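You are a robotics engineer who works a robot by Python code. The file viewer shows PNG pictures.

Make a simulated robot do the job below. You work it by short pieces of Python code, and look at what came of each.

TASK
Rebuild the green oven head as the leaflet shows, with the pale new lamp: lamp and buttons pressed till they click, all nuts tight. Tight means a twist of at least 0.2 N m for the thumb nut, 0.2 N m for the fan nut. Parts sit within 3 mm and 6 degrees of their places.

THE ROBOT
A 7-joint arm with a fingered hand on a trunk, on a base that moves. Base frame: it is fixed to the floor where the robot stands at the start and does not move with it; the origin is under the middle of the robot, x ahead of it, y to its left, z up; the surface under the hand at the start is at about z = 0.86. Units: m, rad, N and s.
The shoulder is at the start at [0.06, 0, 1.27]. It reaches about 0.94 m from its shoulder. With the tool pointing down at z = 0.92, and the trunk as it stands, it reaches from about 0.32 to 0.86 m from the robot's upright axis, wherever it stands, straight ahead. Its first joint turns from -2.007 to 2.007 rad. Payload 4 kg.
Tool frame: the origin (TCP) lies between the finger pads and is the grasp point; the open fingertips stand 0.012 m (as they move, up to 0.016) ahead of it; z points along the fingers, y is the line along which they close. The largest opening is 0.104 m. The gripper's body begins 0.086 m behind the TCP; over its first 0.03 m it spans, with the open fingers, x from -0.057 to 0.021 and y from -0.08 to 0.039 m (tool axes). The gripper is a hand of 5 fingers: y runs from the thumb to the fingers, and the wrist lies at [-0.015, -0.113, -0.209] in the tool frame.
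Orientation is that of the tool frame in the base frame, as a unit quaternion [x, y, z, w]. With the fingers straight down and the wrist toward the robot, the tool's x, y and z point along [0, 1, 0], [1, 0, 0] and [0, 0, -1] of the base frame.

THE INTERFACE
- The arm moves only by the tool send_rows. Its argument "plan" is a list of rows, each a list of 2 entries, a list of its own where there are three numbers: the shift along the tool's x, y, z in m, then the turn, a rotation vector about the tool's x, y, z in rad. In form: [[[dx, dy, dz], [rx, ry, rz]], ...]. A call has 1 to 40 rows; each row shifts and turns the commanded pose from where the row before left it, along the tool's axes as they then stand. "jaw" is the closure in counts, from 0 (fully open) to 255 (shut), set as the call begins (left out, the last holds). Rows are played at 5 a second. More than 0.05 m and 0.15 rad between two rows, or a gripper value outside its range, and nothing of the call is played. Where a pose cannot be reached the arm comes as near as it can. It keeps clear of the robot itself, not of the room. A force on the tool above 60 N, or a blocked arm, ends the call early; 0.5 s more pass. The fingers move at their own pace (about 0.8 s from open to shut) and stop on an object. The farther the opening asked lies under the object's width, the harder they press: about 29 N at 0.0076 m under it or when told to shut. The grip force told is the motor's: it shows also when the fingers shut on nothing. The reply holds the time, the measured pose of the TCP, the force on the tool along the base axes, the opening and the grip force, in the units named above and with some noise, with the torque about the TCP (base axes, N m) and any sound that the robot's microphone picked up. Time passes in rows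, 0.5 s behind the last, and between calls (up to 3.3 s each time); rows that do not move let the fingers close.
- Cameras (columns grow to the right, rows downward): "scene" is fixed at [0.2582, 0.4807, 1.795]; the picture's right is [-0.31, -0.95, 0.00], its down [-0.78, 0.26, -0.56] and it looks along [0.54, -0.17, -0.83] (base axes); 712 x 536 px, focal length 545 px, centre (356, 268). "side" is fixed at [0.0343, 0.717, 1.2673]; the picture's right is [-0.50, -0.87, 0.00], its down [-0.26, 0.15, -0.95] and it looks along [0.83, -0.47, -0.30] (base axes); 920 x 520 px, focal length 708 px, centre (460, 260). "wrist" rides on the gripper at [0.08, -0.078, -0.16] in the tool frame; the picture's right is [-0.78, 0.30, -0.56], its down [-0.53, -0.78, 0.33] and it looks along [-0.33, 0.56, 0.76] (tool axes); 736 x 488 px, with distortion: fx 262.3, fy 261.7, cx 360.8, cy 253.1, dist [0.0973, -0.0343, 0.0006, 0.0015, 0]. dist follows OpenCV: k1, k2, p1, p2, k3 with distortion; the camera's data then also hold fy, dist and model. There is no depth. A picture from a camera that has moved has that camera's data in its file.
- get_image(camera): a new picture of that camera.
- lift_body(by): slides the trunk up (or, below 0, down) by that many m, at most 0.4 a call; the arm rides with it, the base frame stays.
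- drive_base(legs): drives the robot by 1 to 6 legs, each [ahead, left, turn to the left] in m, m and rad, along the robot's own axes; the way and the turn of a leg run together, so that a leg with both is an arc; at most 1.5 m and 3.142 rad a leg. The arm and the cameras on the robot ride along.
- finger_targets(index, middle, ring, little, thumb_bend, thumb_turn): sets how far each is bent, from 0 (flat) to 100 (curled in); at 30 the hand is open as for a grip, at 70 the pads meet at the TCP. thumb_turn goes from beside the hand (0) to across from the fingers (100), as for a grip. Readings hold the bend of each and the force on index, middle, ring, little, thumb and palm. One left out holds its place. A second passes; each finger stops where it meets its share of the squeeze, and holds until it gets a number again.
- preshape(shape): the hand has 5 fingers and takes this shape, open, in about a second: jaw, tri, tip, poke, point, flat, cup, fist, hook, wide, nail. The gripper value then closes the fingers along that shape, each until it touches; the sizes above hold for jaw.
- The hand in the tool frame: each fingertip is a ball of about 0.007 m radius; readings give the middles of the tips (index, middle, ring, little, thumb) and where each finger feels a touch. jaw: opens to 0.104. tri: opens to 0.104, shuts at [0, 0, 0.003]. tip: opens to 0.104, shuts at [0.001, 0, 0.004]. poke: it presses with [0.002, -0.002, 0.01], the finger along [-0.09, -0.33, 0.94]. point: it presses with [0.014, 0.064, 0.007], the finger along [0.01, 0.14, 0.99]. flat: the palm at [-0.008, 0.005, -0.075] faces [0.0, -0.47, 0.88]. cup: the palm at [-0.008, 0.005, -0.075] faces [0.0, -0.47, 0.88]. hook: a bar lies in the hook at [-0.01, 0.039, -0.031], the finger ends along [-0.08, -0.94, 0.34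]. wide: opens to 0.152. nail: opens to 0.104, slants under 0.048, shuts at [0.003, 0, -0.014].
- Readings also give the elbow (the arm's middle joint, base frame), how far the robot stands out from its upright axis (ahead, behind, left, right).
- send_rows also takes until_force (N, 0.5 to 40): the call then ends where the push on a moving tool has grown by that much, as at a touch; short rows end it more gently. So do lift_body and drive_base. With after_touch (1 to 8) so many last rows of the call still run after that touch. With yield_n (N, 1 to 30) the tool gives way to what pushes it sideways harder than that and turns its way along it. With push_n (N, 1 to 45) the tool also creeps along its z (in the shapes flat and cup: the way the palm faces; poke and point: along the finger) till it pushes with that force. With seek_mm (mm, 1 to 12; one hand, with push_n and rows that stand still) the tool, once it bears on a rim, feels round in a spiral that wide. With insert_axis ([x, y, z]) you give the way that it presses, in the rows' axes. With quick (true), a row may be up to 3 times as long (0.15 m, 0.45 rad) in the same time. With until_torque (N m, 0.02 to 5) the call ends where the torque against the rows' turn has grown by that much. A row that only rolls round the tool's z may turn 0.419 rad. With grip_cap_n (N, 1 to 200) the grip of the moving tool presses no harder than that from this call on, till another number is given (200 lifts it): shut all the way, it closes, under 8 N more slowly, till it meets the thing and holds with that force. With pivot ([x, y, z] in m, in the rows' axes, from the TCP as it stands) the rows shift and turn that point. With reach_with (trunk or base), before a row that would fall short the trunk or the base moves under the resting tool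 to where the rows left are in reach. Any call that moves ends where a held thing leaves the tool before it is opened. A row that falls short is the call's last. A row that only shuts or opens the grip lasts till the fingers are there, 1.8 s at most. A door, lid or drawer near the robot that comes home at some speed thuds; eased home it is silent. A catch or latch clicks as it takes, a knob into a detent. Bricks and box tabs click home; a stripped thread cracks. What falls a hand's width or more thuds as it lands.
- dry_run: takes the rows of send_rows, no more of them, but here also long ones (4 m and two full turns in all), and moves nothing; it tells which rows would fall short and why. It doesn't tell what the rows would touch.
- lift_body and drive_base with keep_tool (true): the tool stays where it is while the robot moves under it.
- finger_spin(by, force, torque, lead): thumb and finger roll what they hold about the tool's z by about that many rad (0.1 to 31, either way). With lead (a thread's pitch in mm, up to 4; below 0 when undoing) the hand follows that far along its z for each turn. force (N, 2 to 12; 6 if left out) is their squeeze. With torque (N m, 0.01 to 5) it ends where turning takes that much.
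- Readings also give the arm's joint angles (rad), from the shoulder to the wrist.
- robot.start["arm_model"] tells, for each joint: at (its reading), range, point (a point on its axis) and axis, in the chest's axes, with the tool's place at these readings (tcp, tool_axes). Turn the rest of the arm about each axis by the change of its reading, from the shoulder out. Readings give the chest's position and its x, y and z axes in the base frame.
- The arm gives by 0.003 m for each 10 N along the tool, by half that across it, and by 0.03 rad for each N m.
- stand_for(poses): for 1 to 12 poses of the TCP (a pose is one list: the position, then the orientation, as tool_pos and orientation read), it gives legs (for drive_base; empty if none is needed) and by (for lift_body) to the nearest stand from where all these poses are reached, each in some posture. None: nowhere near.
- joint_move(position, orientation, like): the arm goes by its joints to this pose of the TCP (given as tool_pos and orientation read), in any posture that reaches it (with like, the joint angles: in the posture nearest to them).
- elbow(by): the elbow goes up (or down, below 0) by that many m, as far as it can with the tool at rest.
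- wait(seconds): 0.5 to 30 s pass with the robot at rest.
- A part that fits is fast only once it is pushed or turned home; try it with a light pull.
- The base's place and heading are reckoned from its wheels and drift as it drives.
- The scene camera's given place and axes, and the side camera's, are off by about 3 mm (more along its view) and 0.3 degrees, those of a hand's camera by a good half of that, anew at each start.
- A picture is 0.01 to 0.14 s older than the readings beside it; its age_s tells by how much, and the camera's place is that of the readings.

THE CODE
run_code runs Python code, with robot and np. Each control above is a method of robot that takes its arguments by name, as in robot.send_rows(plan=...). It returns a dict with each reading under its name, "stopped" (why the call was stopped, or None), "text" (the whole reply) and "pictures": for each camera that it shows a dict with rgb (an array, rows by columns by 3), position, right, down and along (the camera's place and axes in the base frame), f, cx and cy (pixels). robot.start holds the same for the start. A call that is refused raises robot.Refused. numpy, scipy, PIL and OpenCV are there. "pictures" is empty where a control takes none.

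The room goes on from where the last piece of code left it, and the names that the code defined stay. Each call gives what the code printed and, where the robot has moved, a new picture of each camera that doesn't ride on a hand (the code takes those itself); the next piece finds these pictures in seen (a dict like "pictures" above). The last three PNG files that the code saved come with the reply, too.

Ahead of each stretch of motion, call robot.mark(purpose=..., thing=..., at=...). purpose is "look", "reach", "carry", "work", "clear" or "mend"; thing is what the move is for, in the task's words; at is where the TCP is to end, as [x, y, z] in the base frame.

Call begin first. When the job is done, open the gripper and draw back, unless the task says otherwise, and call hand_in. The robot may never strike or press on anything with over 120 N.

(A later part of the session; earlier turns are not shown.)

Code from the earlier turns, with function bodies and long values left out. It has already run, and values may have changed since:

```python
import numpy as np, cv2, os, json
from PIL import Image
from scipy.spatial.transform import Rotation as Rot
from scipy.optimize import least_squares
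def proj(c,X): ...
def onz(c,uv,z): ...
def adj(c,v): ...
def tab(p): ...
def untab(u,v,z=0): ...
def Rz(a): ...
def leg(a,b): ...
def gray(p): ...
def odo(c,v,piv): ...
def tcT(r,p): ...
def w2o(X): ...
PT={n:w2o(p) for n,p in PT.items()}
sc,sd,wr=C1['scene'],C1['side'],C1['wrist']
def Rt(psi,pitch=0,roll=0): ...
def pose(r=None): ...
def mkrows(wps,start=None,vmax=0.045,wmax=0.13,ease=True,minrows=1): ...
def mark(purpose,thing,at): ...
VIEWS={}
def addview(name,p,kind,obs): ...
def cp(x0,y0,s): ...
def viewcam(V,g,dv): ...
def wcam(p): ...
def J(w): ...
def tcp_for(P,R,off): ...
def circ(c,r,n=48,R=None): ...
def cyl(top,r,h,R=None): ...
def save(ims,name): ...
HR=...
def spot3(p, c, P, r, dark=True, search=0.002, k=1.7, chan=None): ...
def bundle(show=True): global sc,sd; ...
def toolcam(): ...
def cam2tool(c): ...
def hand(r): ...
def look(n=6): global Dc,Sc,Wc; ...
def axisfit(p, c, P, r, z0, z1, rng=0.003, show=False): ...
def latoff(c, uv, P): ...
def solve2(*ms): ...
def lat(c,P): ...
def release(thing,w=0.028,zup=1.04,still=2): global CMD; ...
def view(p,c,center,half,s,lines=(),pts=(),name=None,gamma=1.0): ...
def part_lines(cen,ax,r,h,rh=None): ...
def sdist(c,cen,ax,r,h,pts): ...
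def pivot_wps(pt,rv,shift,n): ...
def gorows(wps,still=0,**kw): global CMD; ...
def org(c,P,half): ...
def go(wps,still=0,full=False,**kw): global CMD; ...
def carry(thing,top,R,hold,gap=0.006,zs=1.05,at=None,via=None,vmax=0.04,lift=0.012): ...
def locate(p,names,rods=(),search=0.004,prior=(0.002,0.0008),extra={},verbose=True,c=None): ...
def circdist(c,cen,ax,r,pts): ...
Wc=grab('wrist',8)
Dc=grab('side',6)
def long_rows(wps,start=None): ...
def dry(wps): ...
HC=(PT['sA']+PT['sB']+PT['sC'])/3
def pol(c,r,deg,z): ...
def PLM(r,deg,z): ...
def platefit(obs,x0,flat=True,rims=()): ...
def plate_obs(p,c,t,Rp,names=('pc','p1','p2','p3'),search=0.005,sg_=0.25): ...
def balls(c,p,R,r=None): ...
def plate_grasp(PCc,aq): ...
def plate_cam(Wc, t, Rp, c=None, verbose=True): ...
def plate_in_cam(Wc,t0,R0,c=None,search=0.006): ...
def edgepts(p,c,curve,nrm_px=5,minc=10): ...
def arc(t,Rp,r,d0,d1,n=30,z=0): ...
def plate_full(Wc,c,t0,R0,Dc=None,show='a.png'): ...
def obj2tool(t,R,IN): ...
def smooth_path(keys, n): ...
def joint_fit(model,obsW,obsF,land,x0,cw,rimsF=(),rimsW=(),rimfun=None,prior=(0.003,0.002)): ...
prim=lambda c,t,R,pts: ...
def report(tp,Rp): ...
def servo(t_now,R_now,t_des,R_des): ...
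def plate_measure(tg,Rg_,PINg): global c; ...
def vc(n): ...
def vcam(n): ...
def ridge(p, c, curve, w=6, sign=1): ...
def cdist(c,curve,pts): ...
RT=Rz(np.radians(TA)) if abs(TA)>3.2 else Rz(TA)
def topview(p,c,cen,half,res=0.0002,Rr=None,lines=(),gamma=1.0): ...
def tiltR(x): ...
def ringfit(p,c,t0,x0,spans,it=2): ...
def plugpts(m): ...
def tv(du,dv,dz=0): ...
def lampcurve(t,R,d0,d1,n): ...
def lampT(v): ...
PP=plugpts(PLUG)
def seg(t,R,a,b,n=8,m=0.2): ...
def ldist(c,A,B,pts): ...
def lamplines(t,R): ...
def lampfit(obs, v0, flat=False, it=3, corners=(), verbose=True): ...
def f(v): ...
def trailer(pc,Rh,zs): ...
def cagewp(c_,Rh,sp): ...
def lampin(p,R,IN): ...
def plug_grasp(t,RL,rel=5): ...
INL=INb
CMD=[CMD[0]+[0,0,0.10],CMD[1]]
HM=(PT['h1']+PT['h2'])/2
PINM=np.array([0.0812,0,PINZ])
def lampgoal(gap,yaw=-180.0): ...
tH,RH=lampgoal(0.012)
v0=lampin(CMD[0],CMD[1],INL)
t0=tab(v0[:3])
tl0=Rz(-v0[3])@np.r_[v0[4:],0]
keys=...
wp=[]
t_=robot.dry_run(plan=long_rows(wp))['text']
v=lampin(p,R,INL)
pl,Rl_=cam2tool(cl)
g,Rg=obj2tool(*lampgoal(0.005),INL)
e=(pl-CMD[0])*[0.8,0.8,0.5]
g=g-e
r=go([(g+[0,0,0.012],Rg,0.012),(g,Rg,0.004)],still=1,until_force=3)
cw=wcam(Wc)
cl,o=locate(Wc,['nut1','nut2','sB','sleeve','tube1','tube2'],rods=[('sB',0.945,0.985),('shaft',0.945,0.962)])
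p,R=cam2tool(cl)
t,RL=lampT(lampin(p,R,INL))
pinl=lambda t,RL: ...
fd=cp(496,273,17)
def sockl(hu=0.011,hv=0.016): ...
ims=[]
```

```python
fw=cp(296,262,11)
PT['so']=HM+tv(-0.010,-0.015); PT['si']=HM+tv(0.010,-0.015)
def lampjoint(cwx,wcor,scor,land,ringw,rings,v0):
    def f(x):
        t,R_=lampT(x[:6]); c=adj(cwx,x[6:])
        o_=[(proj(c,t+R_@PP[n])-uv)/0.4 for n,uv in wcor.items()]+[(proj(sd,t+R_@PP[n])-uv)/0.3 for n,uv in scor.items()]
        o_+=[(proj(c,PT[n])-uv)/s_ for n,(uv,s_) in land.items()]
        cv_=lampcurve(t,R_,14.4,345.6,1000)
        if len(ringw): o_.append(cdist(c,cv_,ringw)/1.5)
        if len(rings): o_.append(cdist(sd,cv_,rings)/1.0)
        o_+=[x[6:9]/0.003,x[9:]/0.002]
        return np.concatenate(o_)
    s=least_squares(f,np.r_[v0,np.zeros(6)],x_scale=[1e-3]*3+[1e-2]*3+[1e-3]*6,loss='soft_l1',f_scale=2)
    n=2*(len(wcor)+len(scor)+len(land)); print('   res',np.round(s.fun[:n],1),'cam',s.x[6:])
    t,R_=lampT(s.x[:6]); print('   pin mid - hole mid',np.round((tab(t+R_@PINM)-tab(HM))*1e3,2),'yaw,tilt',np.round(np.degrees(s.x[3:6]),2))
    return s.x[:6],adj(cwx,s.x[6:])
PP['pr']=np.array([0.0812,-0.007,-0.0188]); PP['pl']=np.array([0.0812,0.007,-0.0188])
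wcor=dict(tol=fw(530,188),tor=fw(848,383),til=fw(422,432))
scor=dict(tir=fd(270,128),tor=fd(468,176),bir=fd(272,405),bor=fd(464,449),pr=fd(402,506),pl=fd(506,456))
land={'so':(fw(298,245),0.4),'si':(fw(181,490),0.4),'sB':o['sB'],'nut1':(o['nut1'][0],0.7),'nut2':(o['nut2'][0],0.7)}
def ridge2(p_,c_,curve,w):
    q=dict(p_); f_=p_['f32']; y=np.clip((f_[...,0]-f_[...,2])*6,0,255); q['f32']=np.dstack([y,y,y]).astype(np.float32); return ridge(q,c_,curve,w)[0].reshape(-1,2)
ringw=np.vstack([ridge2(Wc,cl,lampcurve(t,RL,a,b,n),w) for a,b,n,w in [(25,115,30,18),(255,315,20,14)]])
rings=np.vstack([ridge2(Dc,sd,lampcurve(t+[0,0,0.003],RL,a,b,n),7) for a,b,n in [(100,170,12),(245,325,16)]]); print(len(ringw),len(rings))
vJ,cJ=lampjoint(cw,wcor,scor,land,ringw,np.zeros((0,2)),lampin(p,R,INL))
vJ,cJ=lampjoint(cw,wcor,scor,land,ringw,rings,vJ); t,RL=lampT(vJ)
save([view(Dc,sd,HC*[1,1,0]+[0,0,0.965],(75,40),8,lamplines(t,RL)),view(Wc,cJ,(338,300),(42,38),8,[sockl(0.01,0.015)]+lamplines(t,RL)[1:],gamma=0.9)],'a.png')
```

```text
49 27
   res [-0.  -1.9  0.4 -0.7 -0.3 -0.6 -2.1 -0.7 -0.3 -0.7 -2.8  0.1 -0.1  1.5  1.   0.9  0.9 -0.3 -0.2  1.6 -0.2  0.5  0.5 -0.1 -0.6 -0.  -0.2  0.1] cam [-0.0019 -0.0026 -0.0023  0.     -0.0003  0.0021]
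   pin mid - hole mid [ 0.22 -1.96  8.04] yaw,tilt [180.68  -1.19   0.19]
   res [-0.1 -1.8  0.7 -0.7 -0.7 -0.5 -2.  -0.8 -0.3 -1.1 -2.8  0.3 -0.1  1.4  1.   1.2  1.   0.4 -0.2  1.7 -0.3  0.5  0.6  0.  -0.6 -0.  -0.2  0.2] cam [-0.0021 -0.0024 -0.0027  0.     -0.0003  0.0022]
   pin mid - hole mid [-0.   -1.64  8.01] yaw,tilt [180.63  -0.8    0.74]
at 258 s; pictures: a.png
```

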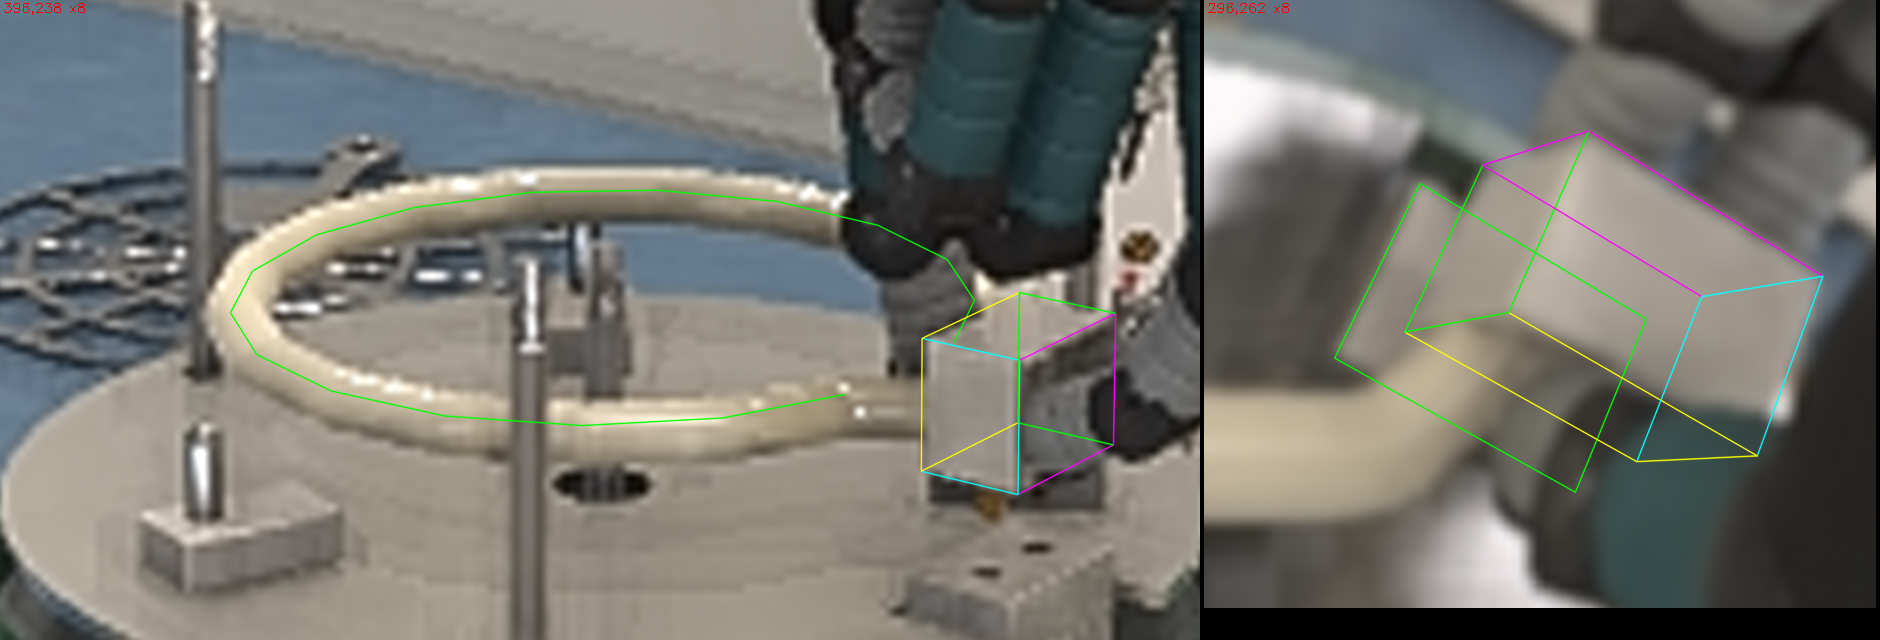

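```python
HO=HM+tv(-0.0003,0.0)
def lampservo(t,RL,gap,k=0.85):
    Rd_=Rz(np.pi)@RT; Q=Rot.from_rotvec(k*Rot.from_matrix(Rd_@RL.T).as_rotvec()).as_matrix()
    pm_=t+RL@PINM; d=(HO+[0,0,gap]-pm_)*[k,k,1]
    pt=pm_+CMD[1]@(-(INL[0]+INL[1]@PINM))
    return CMD[0]+d+(Q@(pt-pm_)-(pt-pm_)),Q@CMD[1]
g,Rg=lampservo(t,RL,0.0022); print(np.round((g-CMD[0])*1e3,1))
r=go([(g,Rg,0.002)],still=1,until_force=3,ease=False); hand(r)
Wp=Wc; look(8); cw=wcam(Wc)
save([view(Dc,sd,(522,299),(26,26),17,[circ(PT['h1'],0.002),circ(PT['h2'],0.002)]),view(Wc,cw,(338,300),(42,38),11,gamma=0.9)],'a.png')
```

```text
[-1.   0.9 -5.8]
t=259.8 tab [ 0.2936 -0.1545  0.9678] F [-0.5, 0.5, -0.6] T [0.0, 0.04, 0.01] w 0.0139 11.6 stop: None
   rows 3 err mm [-0.3  1.5 -1.8] rot [ 0.002 -0.003  0.002] q [0.623, 0.801, 0.061, 1.939, -1.063, 0.665, 2.44] []
   tips [[9.1, 13.8, 2.8], [-8.8, 14.0, 3.9], [-0.5, -13.7, 3.2]] ff [4.9, 4.9, 0.0, 0.0, 9.9, 0.0] touch [[0.0088, 0.0092, 0.0031], [-0.009, 0.009, 0.0038], None, None, [-0.0001, -0.0089, 0.0018]] []
at 260 s; pictures: scene, side, a.png
```

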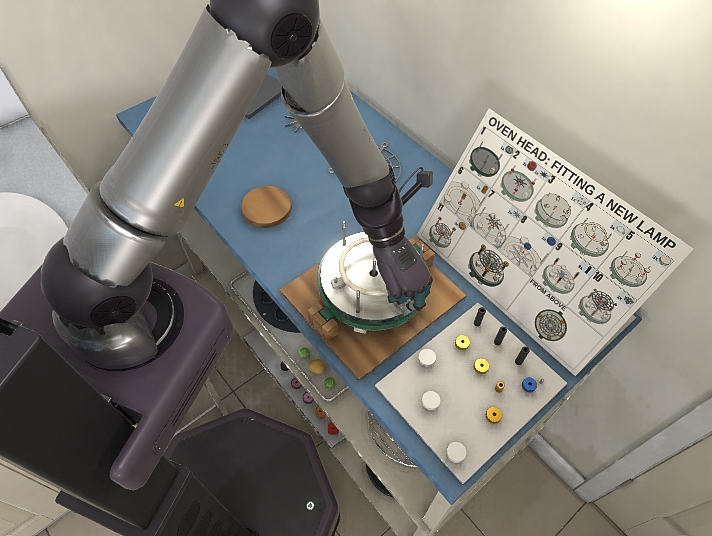

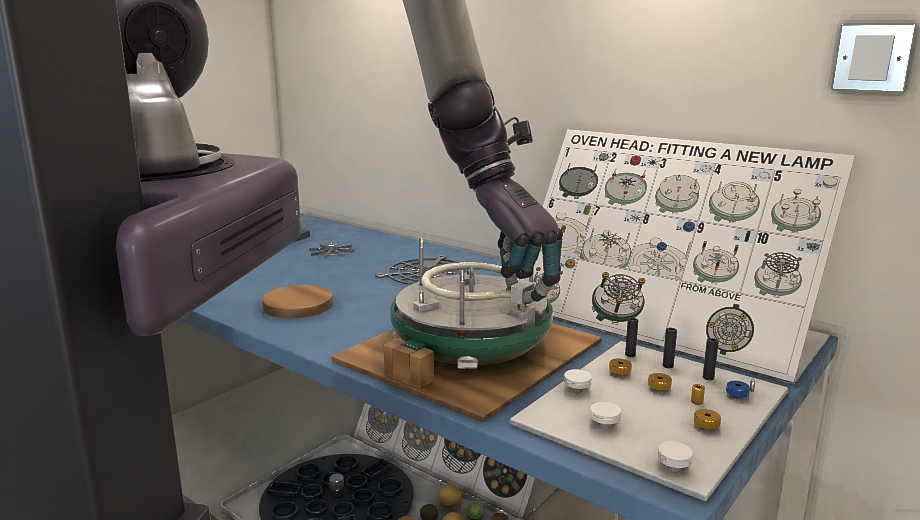

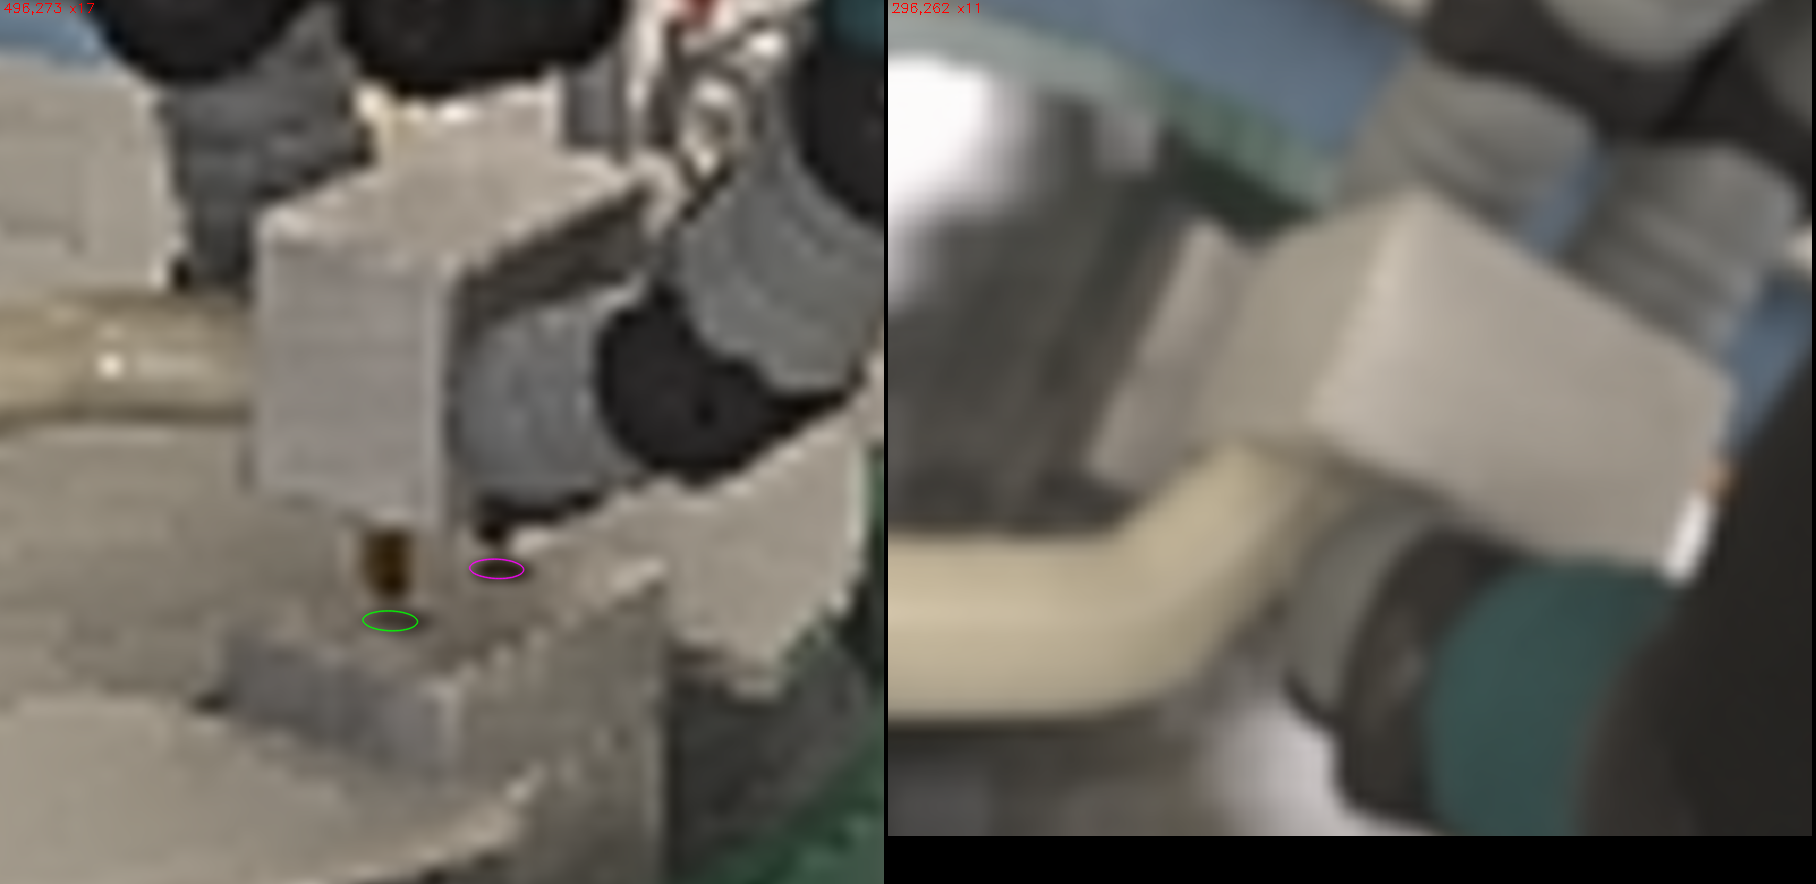

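```python
cl,o=locate(Wc,['nut1','nut2','sB'],verbose=False)
scor=dict(tir=fd(254,214),tor=fd(453,262),bir=fd(255,491),bor=fd(448,535),pr=fd(387,593),pl=fd(490,541))
land={'so':(fw(305,219),0.4),'si':(fw(196,470),0.4),'sB':o['sB'],'nut1':(o['nut1'][0],0.7),'nut2':(o['nut2'][0],0.7)}
vJ,cJ=lampjoint(cw,wcor,scor,land,ringw,np.zeros((0,2)),vJ); t,RL=lampT(vJ)
print(np.round((lampservo(t,RL,0.0005,1.0)[0]-CMD[0])@RT*1e3,2))
```

```text
res [ 0.1 -2.2  1.7 -1.1 -0.8  0.2 -1.8 -0.4 -0.2 -0.  -2.2  0.3  0.2  2.   1.2  0.7  1.4 -0.5 -4.1  1.2 -7.3  0.8 15.7 -0.1 -0.6 -0.8  0.1 -1.3] cam [-0.0001 -0.0221  0.     -0.0031  0.004   0.0026]
   pin mid - hole mid [-0.96  1.34  2.61] yaw,tilt [180.7   -1.47  -0.1 ]
[ 0.44 -1.97 -2.12]
at 260 s; pictures: none, as the robot has not moved
```

```python
cpred=adj(cw,np.array([-0.002,-0.002,0.0,0,0,0.001]))
uvB,sB_=spot3(Wc,cpred,PT['sB'],HR['sB'],dark=False,search=0.006); print(uvB,o['sB'],proj(cw,PT['sB']),sB_)
land.pop('sB')
vJ,cJ=lampjoint(cw,wcor,scor,land,ringw,np.zeros((0,2)),vJ); t,RL=lampT(vJ)
print(np.round((lampservo(t,RL,0.0005,1.0)[0]-CMD[0])@RT*1e3,2))
save([view(Wc,cJ,(280,290),(90,60),8,[sockl(0.01,0.015),circ(PT['sB'],0.0025)]+cyl(PT['q2'],0.0025,0.016)+lamplines(t,RL),[uvB],gamma=0.9)],'a.png')
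```

```text
[209.2422 287.6498] (array([209.7181, 287.4991]), 0.35) [220.785  289.6434] 54.079673767089844
   res [-0.  -1.8  0.5 -0.8 -0.5 -0.5 -1.3 -1.1  0.  -0.4 -2.6 -0.4 -0.5  1.7  0.4  0.6  0.9  0.1  1.5  1.5 -0.7  0.6 -0.3 -0.  -0.3 -0.1] cam [-0.0002 -0.0011 -0.002   0.0018 -0.0002  0.0018]
   pin mid - hole mid [ 0.22 -0.01  1.81] yaw,tilt [180.13  -0.36  -0.1 ]
[-0.54 -0.16 -1.31]
at 260 s; pictures: a.png
```

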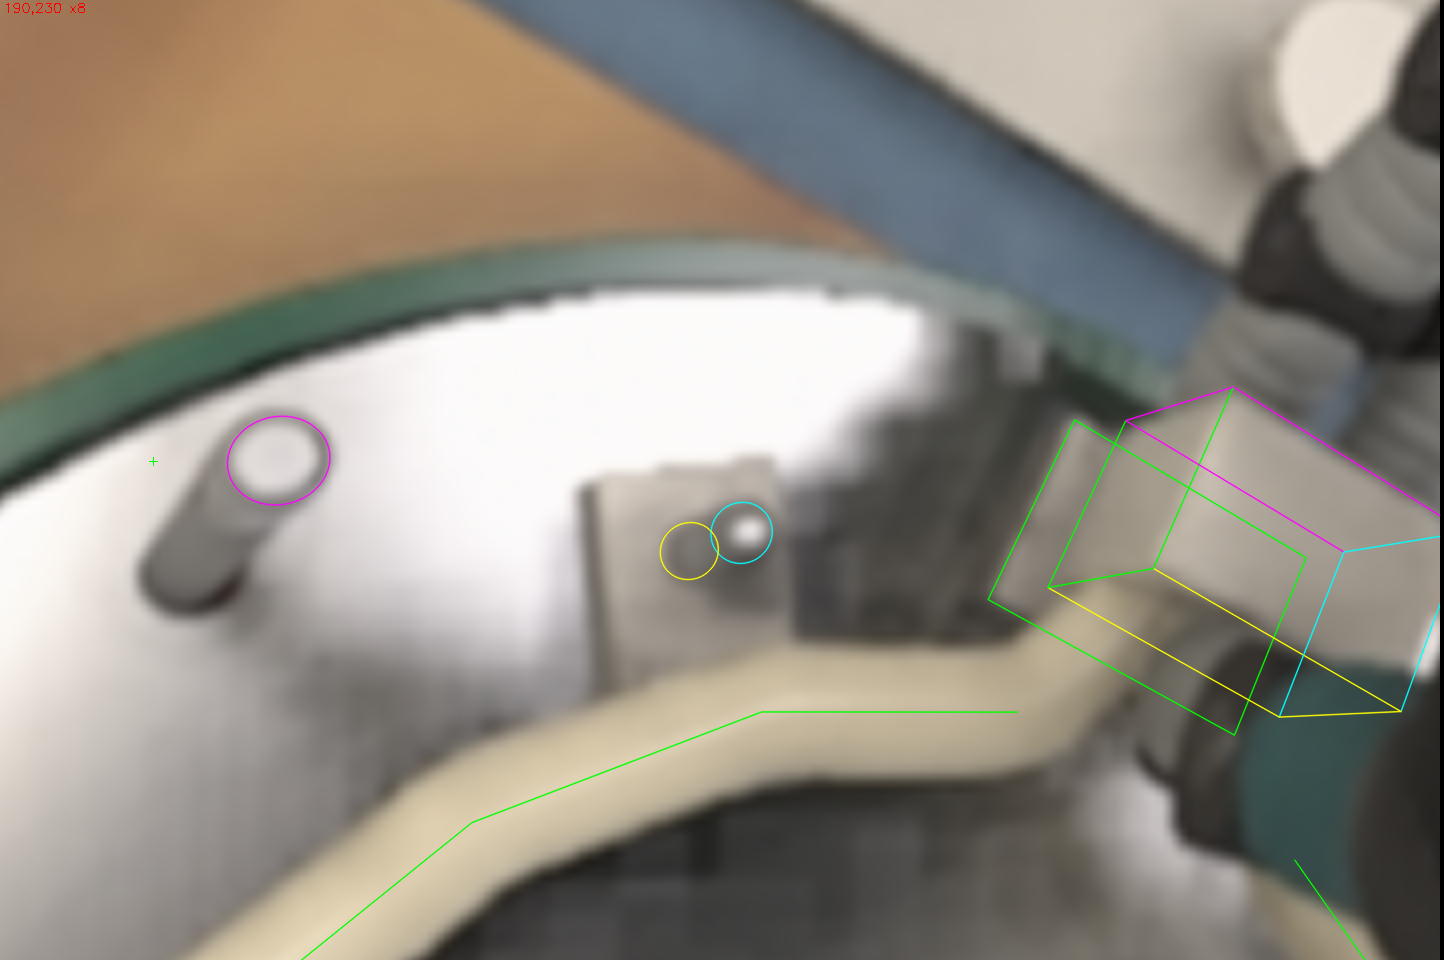

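```python
p0=CMD[0].copy(); d=tv(-0.0005,-0.0001)
mark('work','pale new lamp',p0+d-[0,0,0.010])
r=gorows([(p0+d-[0,0,z],None) for z in (0.0007,0.0015,0.0025,0.0037,0.005,0.0063,0.0076,0.009,0.0103,0.0115)],until_force=5); hand(r)
look(8); cw=wcam(Wc)
save([view(Dc,sd,(522,299),(26,26),17,[circ(PT['h1'],0.002),circ(PT['h2'],0.002)]),view(Wc,cw,(338,300),(42,38),11,gamma=0.9)],'a.png')
```

```text
t=262.7 tab [ 0.2933 -0.1549  0.9583] F [0.1, -0.1, -0.8] T [0.02, 0.0, 0.01] w 0.0138 11.4 stop: stopped in row 10: the force on the tool changed by as much as was asked; the commanded pose now lies on the row's line, as far along as the tool got
   err mm [-0.   1.4  0.2] rot [ 0.002 -0.003  0.002] q [0.625, 0.833, 0.065, 1.929, -1.089, 0.658, 2.47] [('heard', 'snap')]
   tips [[8.5, 12.4, 4.4], [-8.8, 14.0, 3.9], [-1.3, -14.7, 2.4]] ff [4.6, 5.6, 0.0, 0.0, 10.4, 0.0] touch [[0.0094, 0.0087, 0.0038], [-0.009, 0.0088, 0.0041], None, None, [-0.0006, -0.0089, 0.0028]] [('heard', 'snap')]
at 263 s; pictures: scene, side, a.png
```

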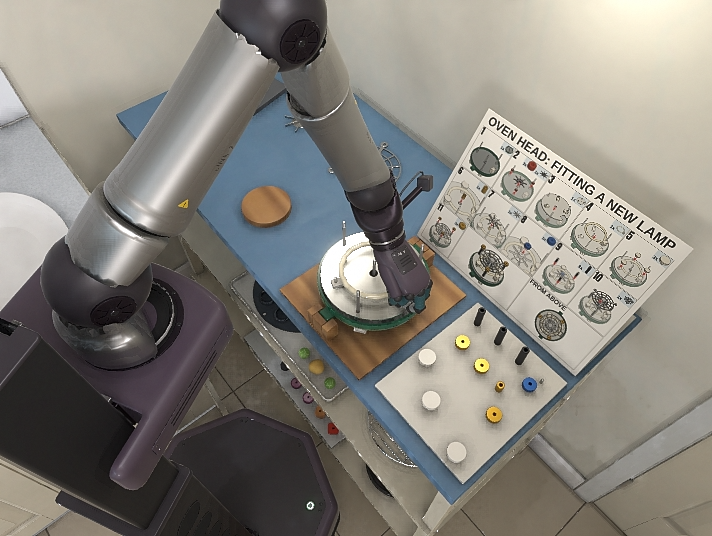

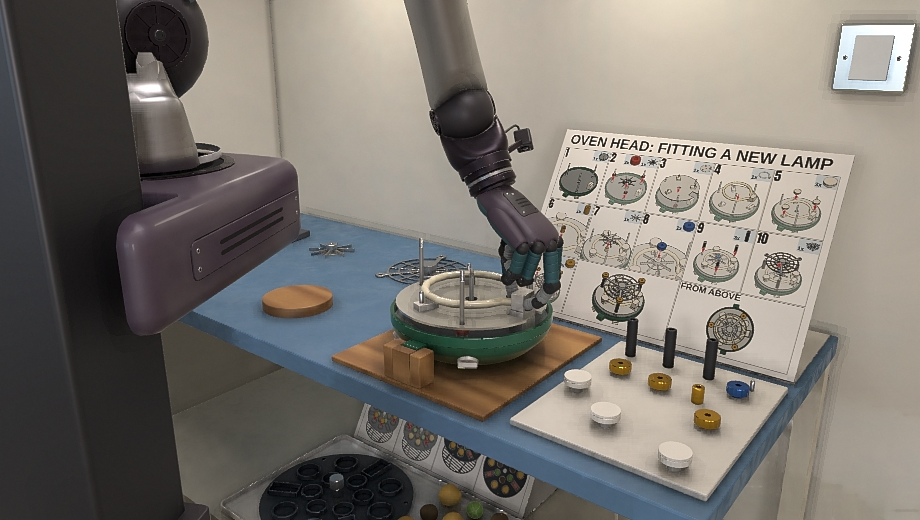

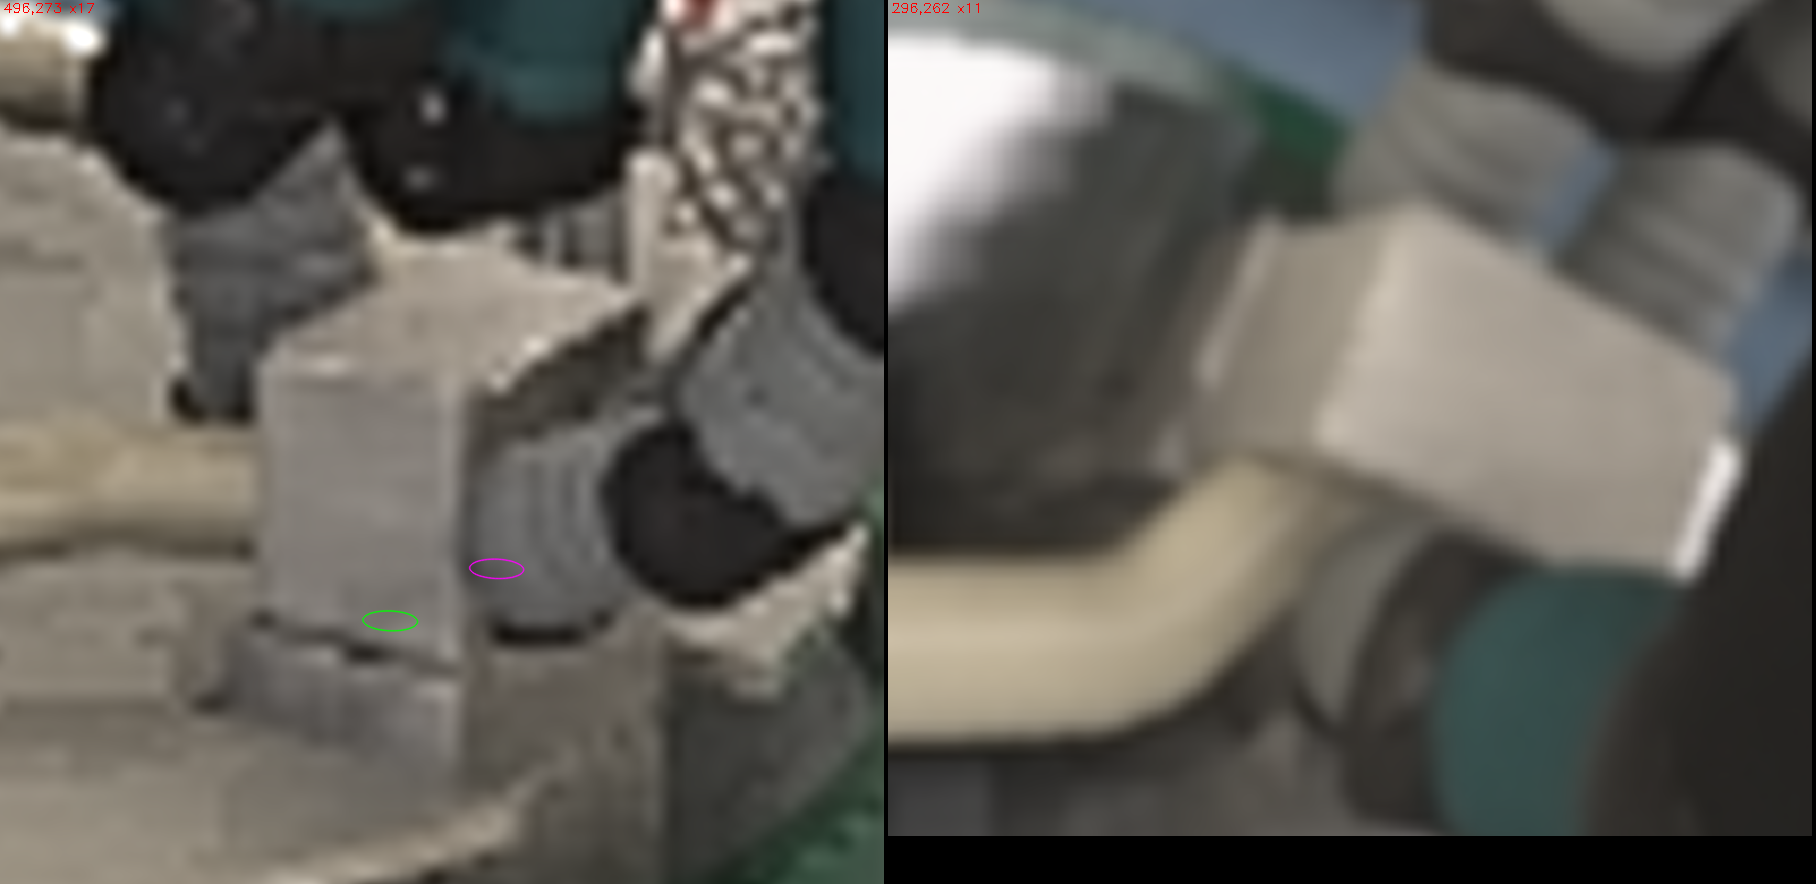

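```python
p0=CMD[0].copy()
r=gorows([(p0+[0,0,0.0007],None),(p0+[0,0,0.0014],None)],still=3); hand(r); print(r.get('mean force'))
Dp=Dc; look(6)
save([view(Dp,sd,(522,303),(22,22),17),view(Dc,sd,(522,303),(22,22),17)],'a.png')
```

```text
t=263.7 tab [ 0.2934 -0.1547  0.9587] F [-0.1, -0.4, -3.6] T [-0.02, 0.03, 0.03] w 0.0137 11.4 stop: None
   err mm [ 0.   0.2 -1. ] rot [0. 0. 0.] q [0.625, 0.831, 0.063, 1.93, -1.089, 0.658, 2.47] []
   tips [[8.5, 12.4, 4.4], [-8.8, 14.0, 3.9], [0.6, -14.7, 3.0]] ff [4.3, 5.4, 0.0, 0.0, 9.8, 0.1] touch [[0.0085, 0.0086, 0.0038], [-0.0084, 0.0089, 0.0036], None, None, [-0.0004, -0.0089, 0.0016]] []
[0.55, -0.6, -3.51]
at 264 s; pictures: scene, side, a.png
```

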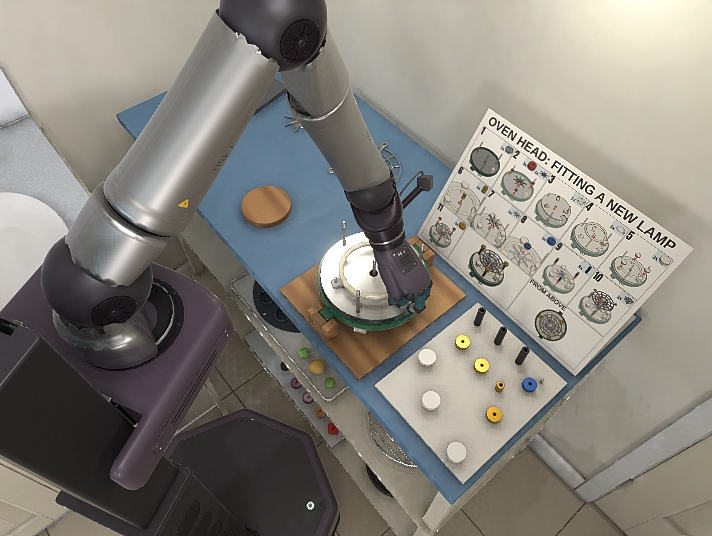

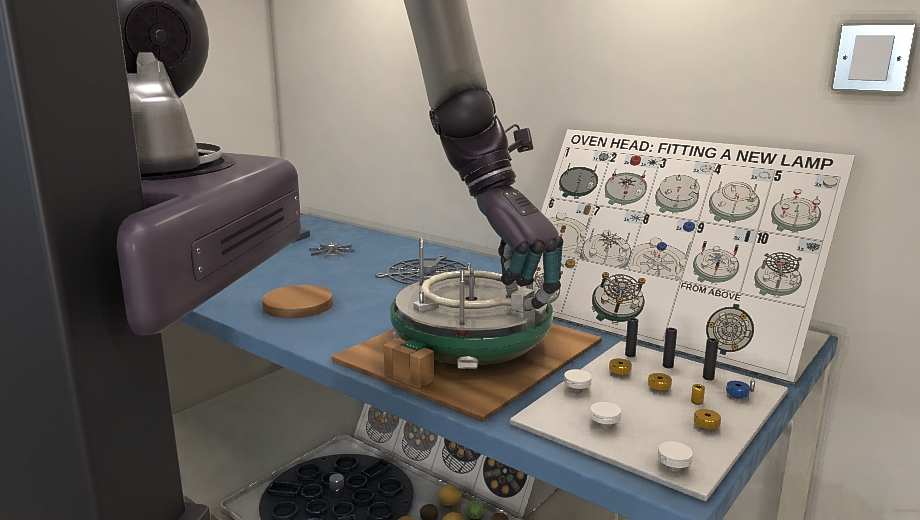

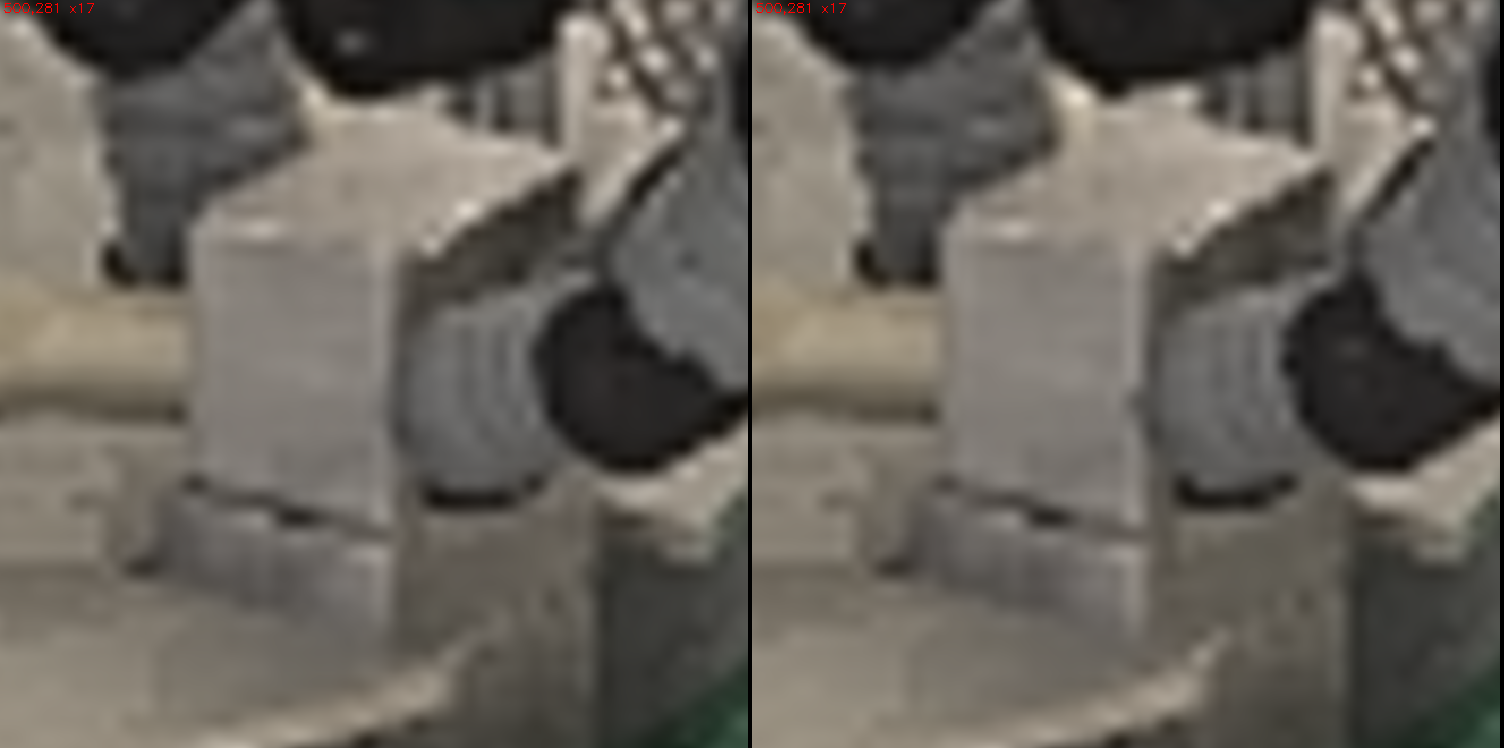

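```python
ims=[np.vstack([view(Dc,sd,PT[n]-[0,0,0.008],(24,22),12,cyl(PT[n],0.015,0.009),gamma=1.3),view(Sc,sc,PT[n]-[0,0,0.005],(18,16.5),16,cyl(PT[n],0.015,0.009),gamma=1.3)]) for n in ('btn1','btn2','btn3')]
save(ims,'a.png')
ims=[]
for n in ['W3','W4','W6','W7']:
    p_=VIEWS[n]['pic']; c_=vcam(n)
    for b in ('btn1','btn2','btn3'):
        uv=proj(c_,PT[b]); Y=(PT[b]-c_['t'])@c_['R']
        if 30<uv[0]<700 and 30<uv[1]<460 and Y[2]>0 and len(ims)<5: ims.append(view(p_,c_,PT[b],(38,38),5,cyl(PT[b],0.015,0.009))); print(n,b,Y)
save(ims,'b.png')
```

```text
W3 btn1 [-0.0371  0.0685  0.3697]
W3 btn2 [0.0134 0.1313 0.3786]
W3 btn3 [0.0865 0.1823 0.4102]
W4 btn1 [-0.0338 -0.0109  0.2138]
W4 btn2 [0.0289 0.0338 0.2396]
at 264 s; pictures: a.png, b.png
```

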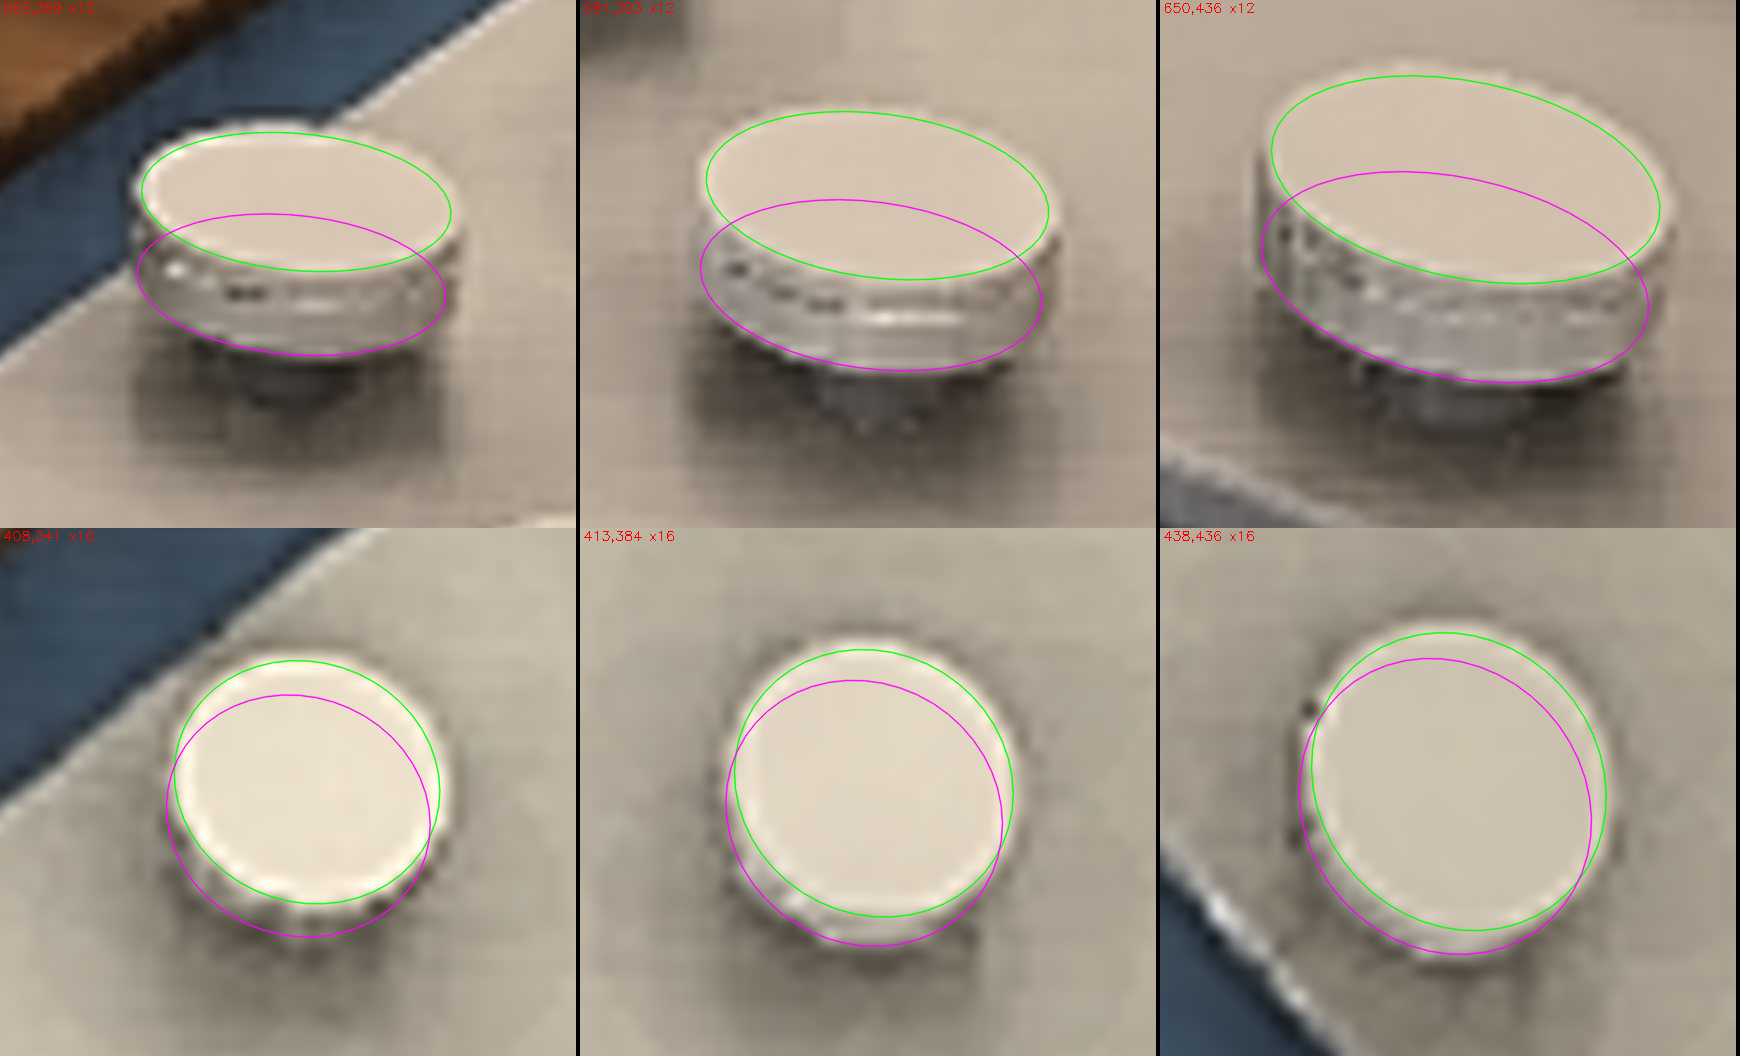

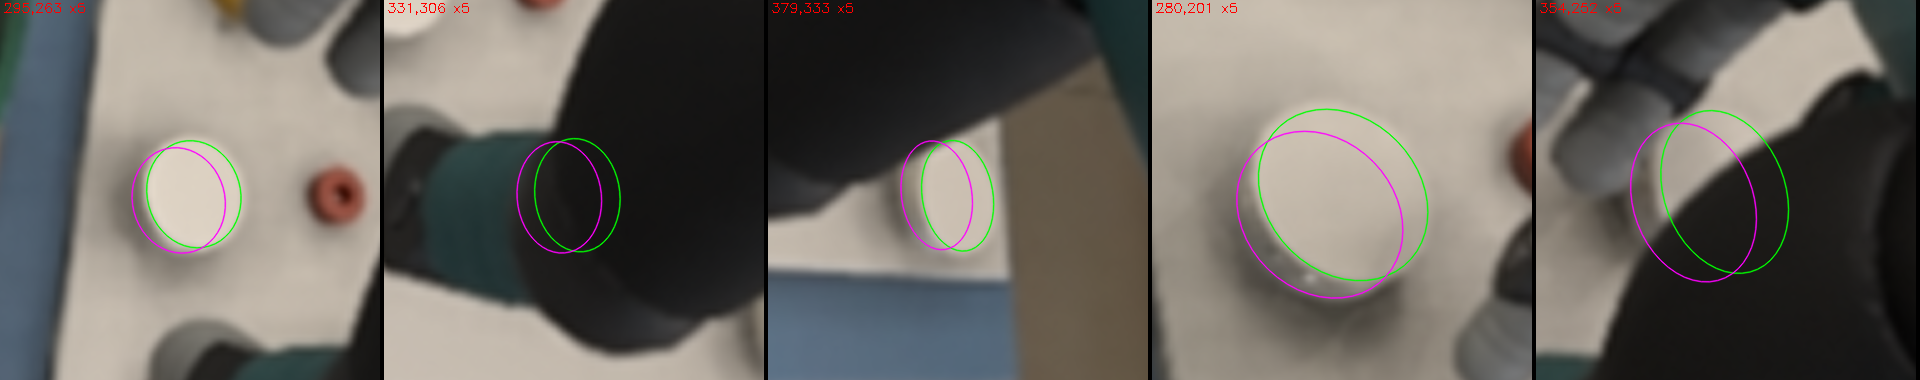

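```python
def hullpts(p,c,cen,ax,r,h,w=2.5,n=48,minc=8,keep=None,chan=None):
    uv=proj(c,np.vstack(part_lines(cen,ax,r,h))); a=np.linspace(0,2*np.pi,n,endpoint=False); N=np.stack([np.cos(a),np.sin(a)],1)
    q=uv[np.argmax(uv@N.T,0)]
    s=np.arange(-w,w+.01,0.1); G=q[:,None,:]+s[None,:,None]*N[:,None,:]-0.5
    im=cv2.remap(p['f32'],G[...,0].astype(np.float32),G[...,1].astype(np.float32),cv2.INTER_CUBIC)
    if chan is not None: im=(im@np.array(chan,np.float32))[...,None]
    g=cv2.GaussianBlur(np.linalg.norm(np.gradient(im,axis=1),axis=2)*10,(9,1),0); i=g.argmax(1); ok=(g.max(1)>minc)&(i>2)&(i<len(s)-3)
    P=q+s[i][:,None]*N
    if keep is not None: ok&=keep(P,np.degrees(a))
    return P[ok]
UP=np.array([0,0,1.])
def cylfit(views,cen,r,h,free='xyzr',it=3,ax=UP,verbose=True,**kw):
    x=np.r_[cen,r,h]; idx=[ 'xyzrh'.index(k) for k in free]
    for k in range(it):
        D=[(v[1],hullpts(v[0],v[1],x[:3],ax,x[3],x[4],w=(v[2] if k==0 else min(v[2],2.0)),keep=v[3] if len(v)>3 else None,**kw)) for v in views]
        def f(z):
            y=x.copy(); y[idx]=z; return np.concatenate([sdist(c,y[:3],ax,y[3],y[4],P) for c,P in D if len(P)])
        s=least_squares(f,x[idx],x_scale=1e-3,loss='soft_l1',f_scale=0.3); x[idx]=s.x
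    if verbose: print('   cyl',tab(x[:3]),'r,h',np.round(x[3:]*1e3,2),'rms',round(float(np.std(s.fun)),2),[len(P) for c,P in D])
    return x,D
ims=[]; BT={}
for n in ('btn1','btn2','btn3'):
    x,D=cylfit([(Dc,sd,2.5),(Sc,sc,2.0)],PT[n]-[0,0,0.0045],0.016,0.0098,free='xyzrh'); BT[n]=x
    L=part_lines(x[:3],UP,x[3],x[4])+[circ(x[:3]*[1,1,0]+[0,0,0.8675],0.007)]
    ims.append(np.vstack([view(Dc,sd,PT[n]-[0,0,0.008],(24,22),12,L,D[0][1],gamma=1.3),view(Sc,sc,PT[n]-[0,0,0.005],(18,16.5),16,L,D[1][1],gamma=1.3)]))
save(ims,'a.png')
```

```text
cyl [ 0.1991 -0.1349  0.8829] r,h [15.26 10.01] rms 0.52 [47, 45]
   cyl [ 0.1356 -0.0826  0.8834] r,h [15.47  9.6 ] rms 0.38 [43, 48]
   cyl [ 0.0456 -0.0527  0.8834] r,h [15.52  9.6 ] rms 0.43 [47, 48]
at 264 s; pictures: a.png
```

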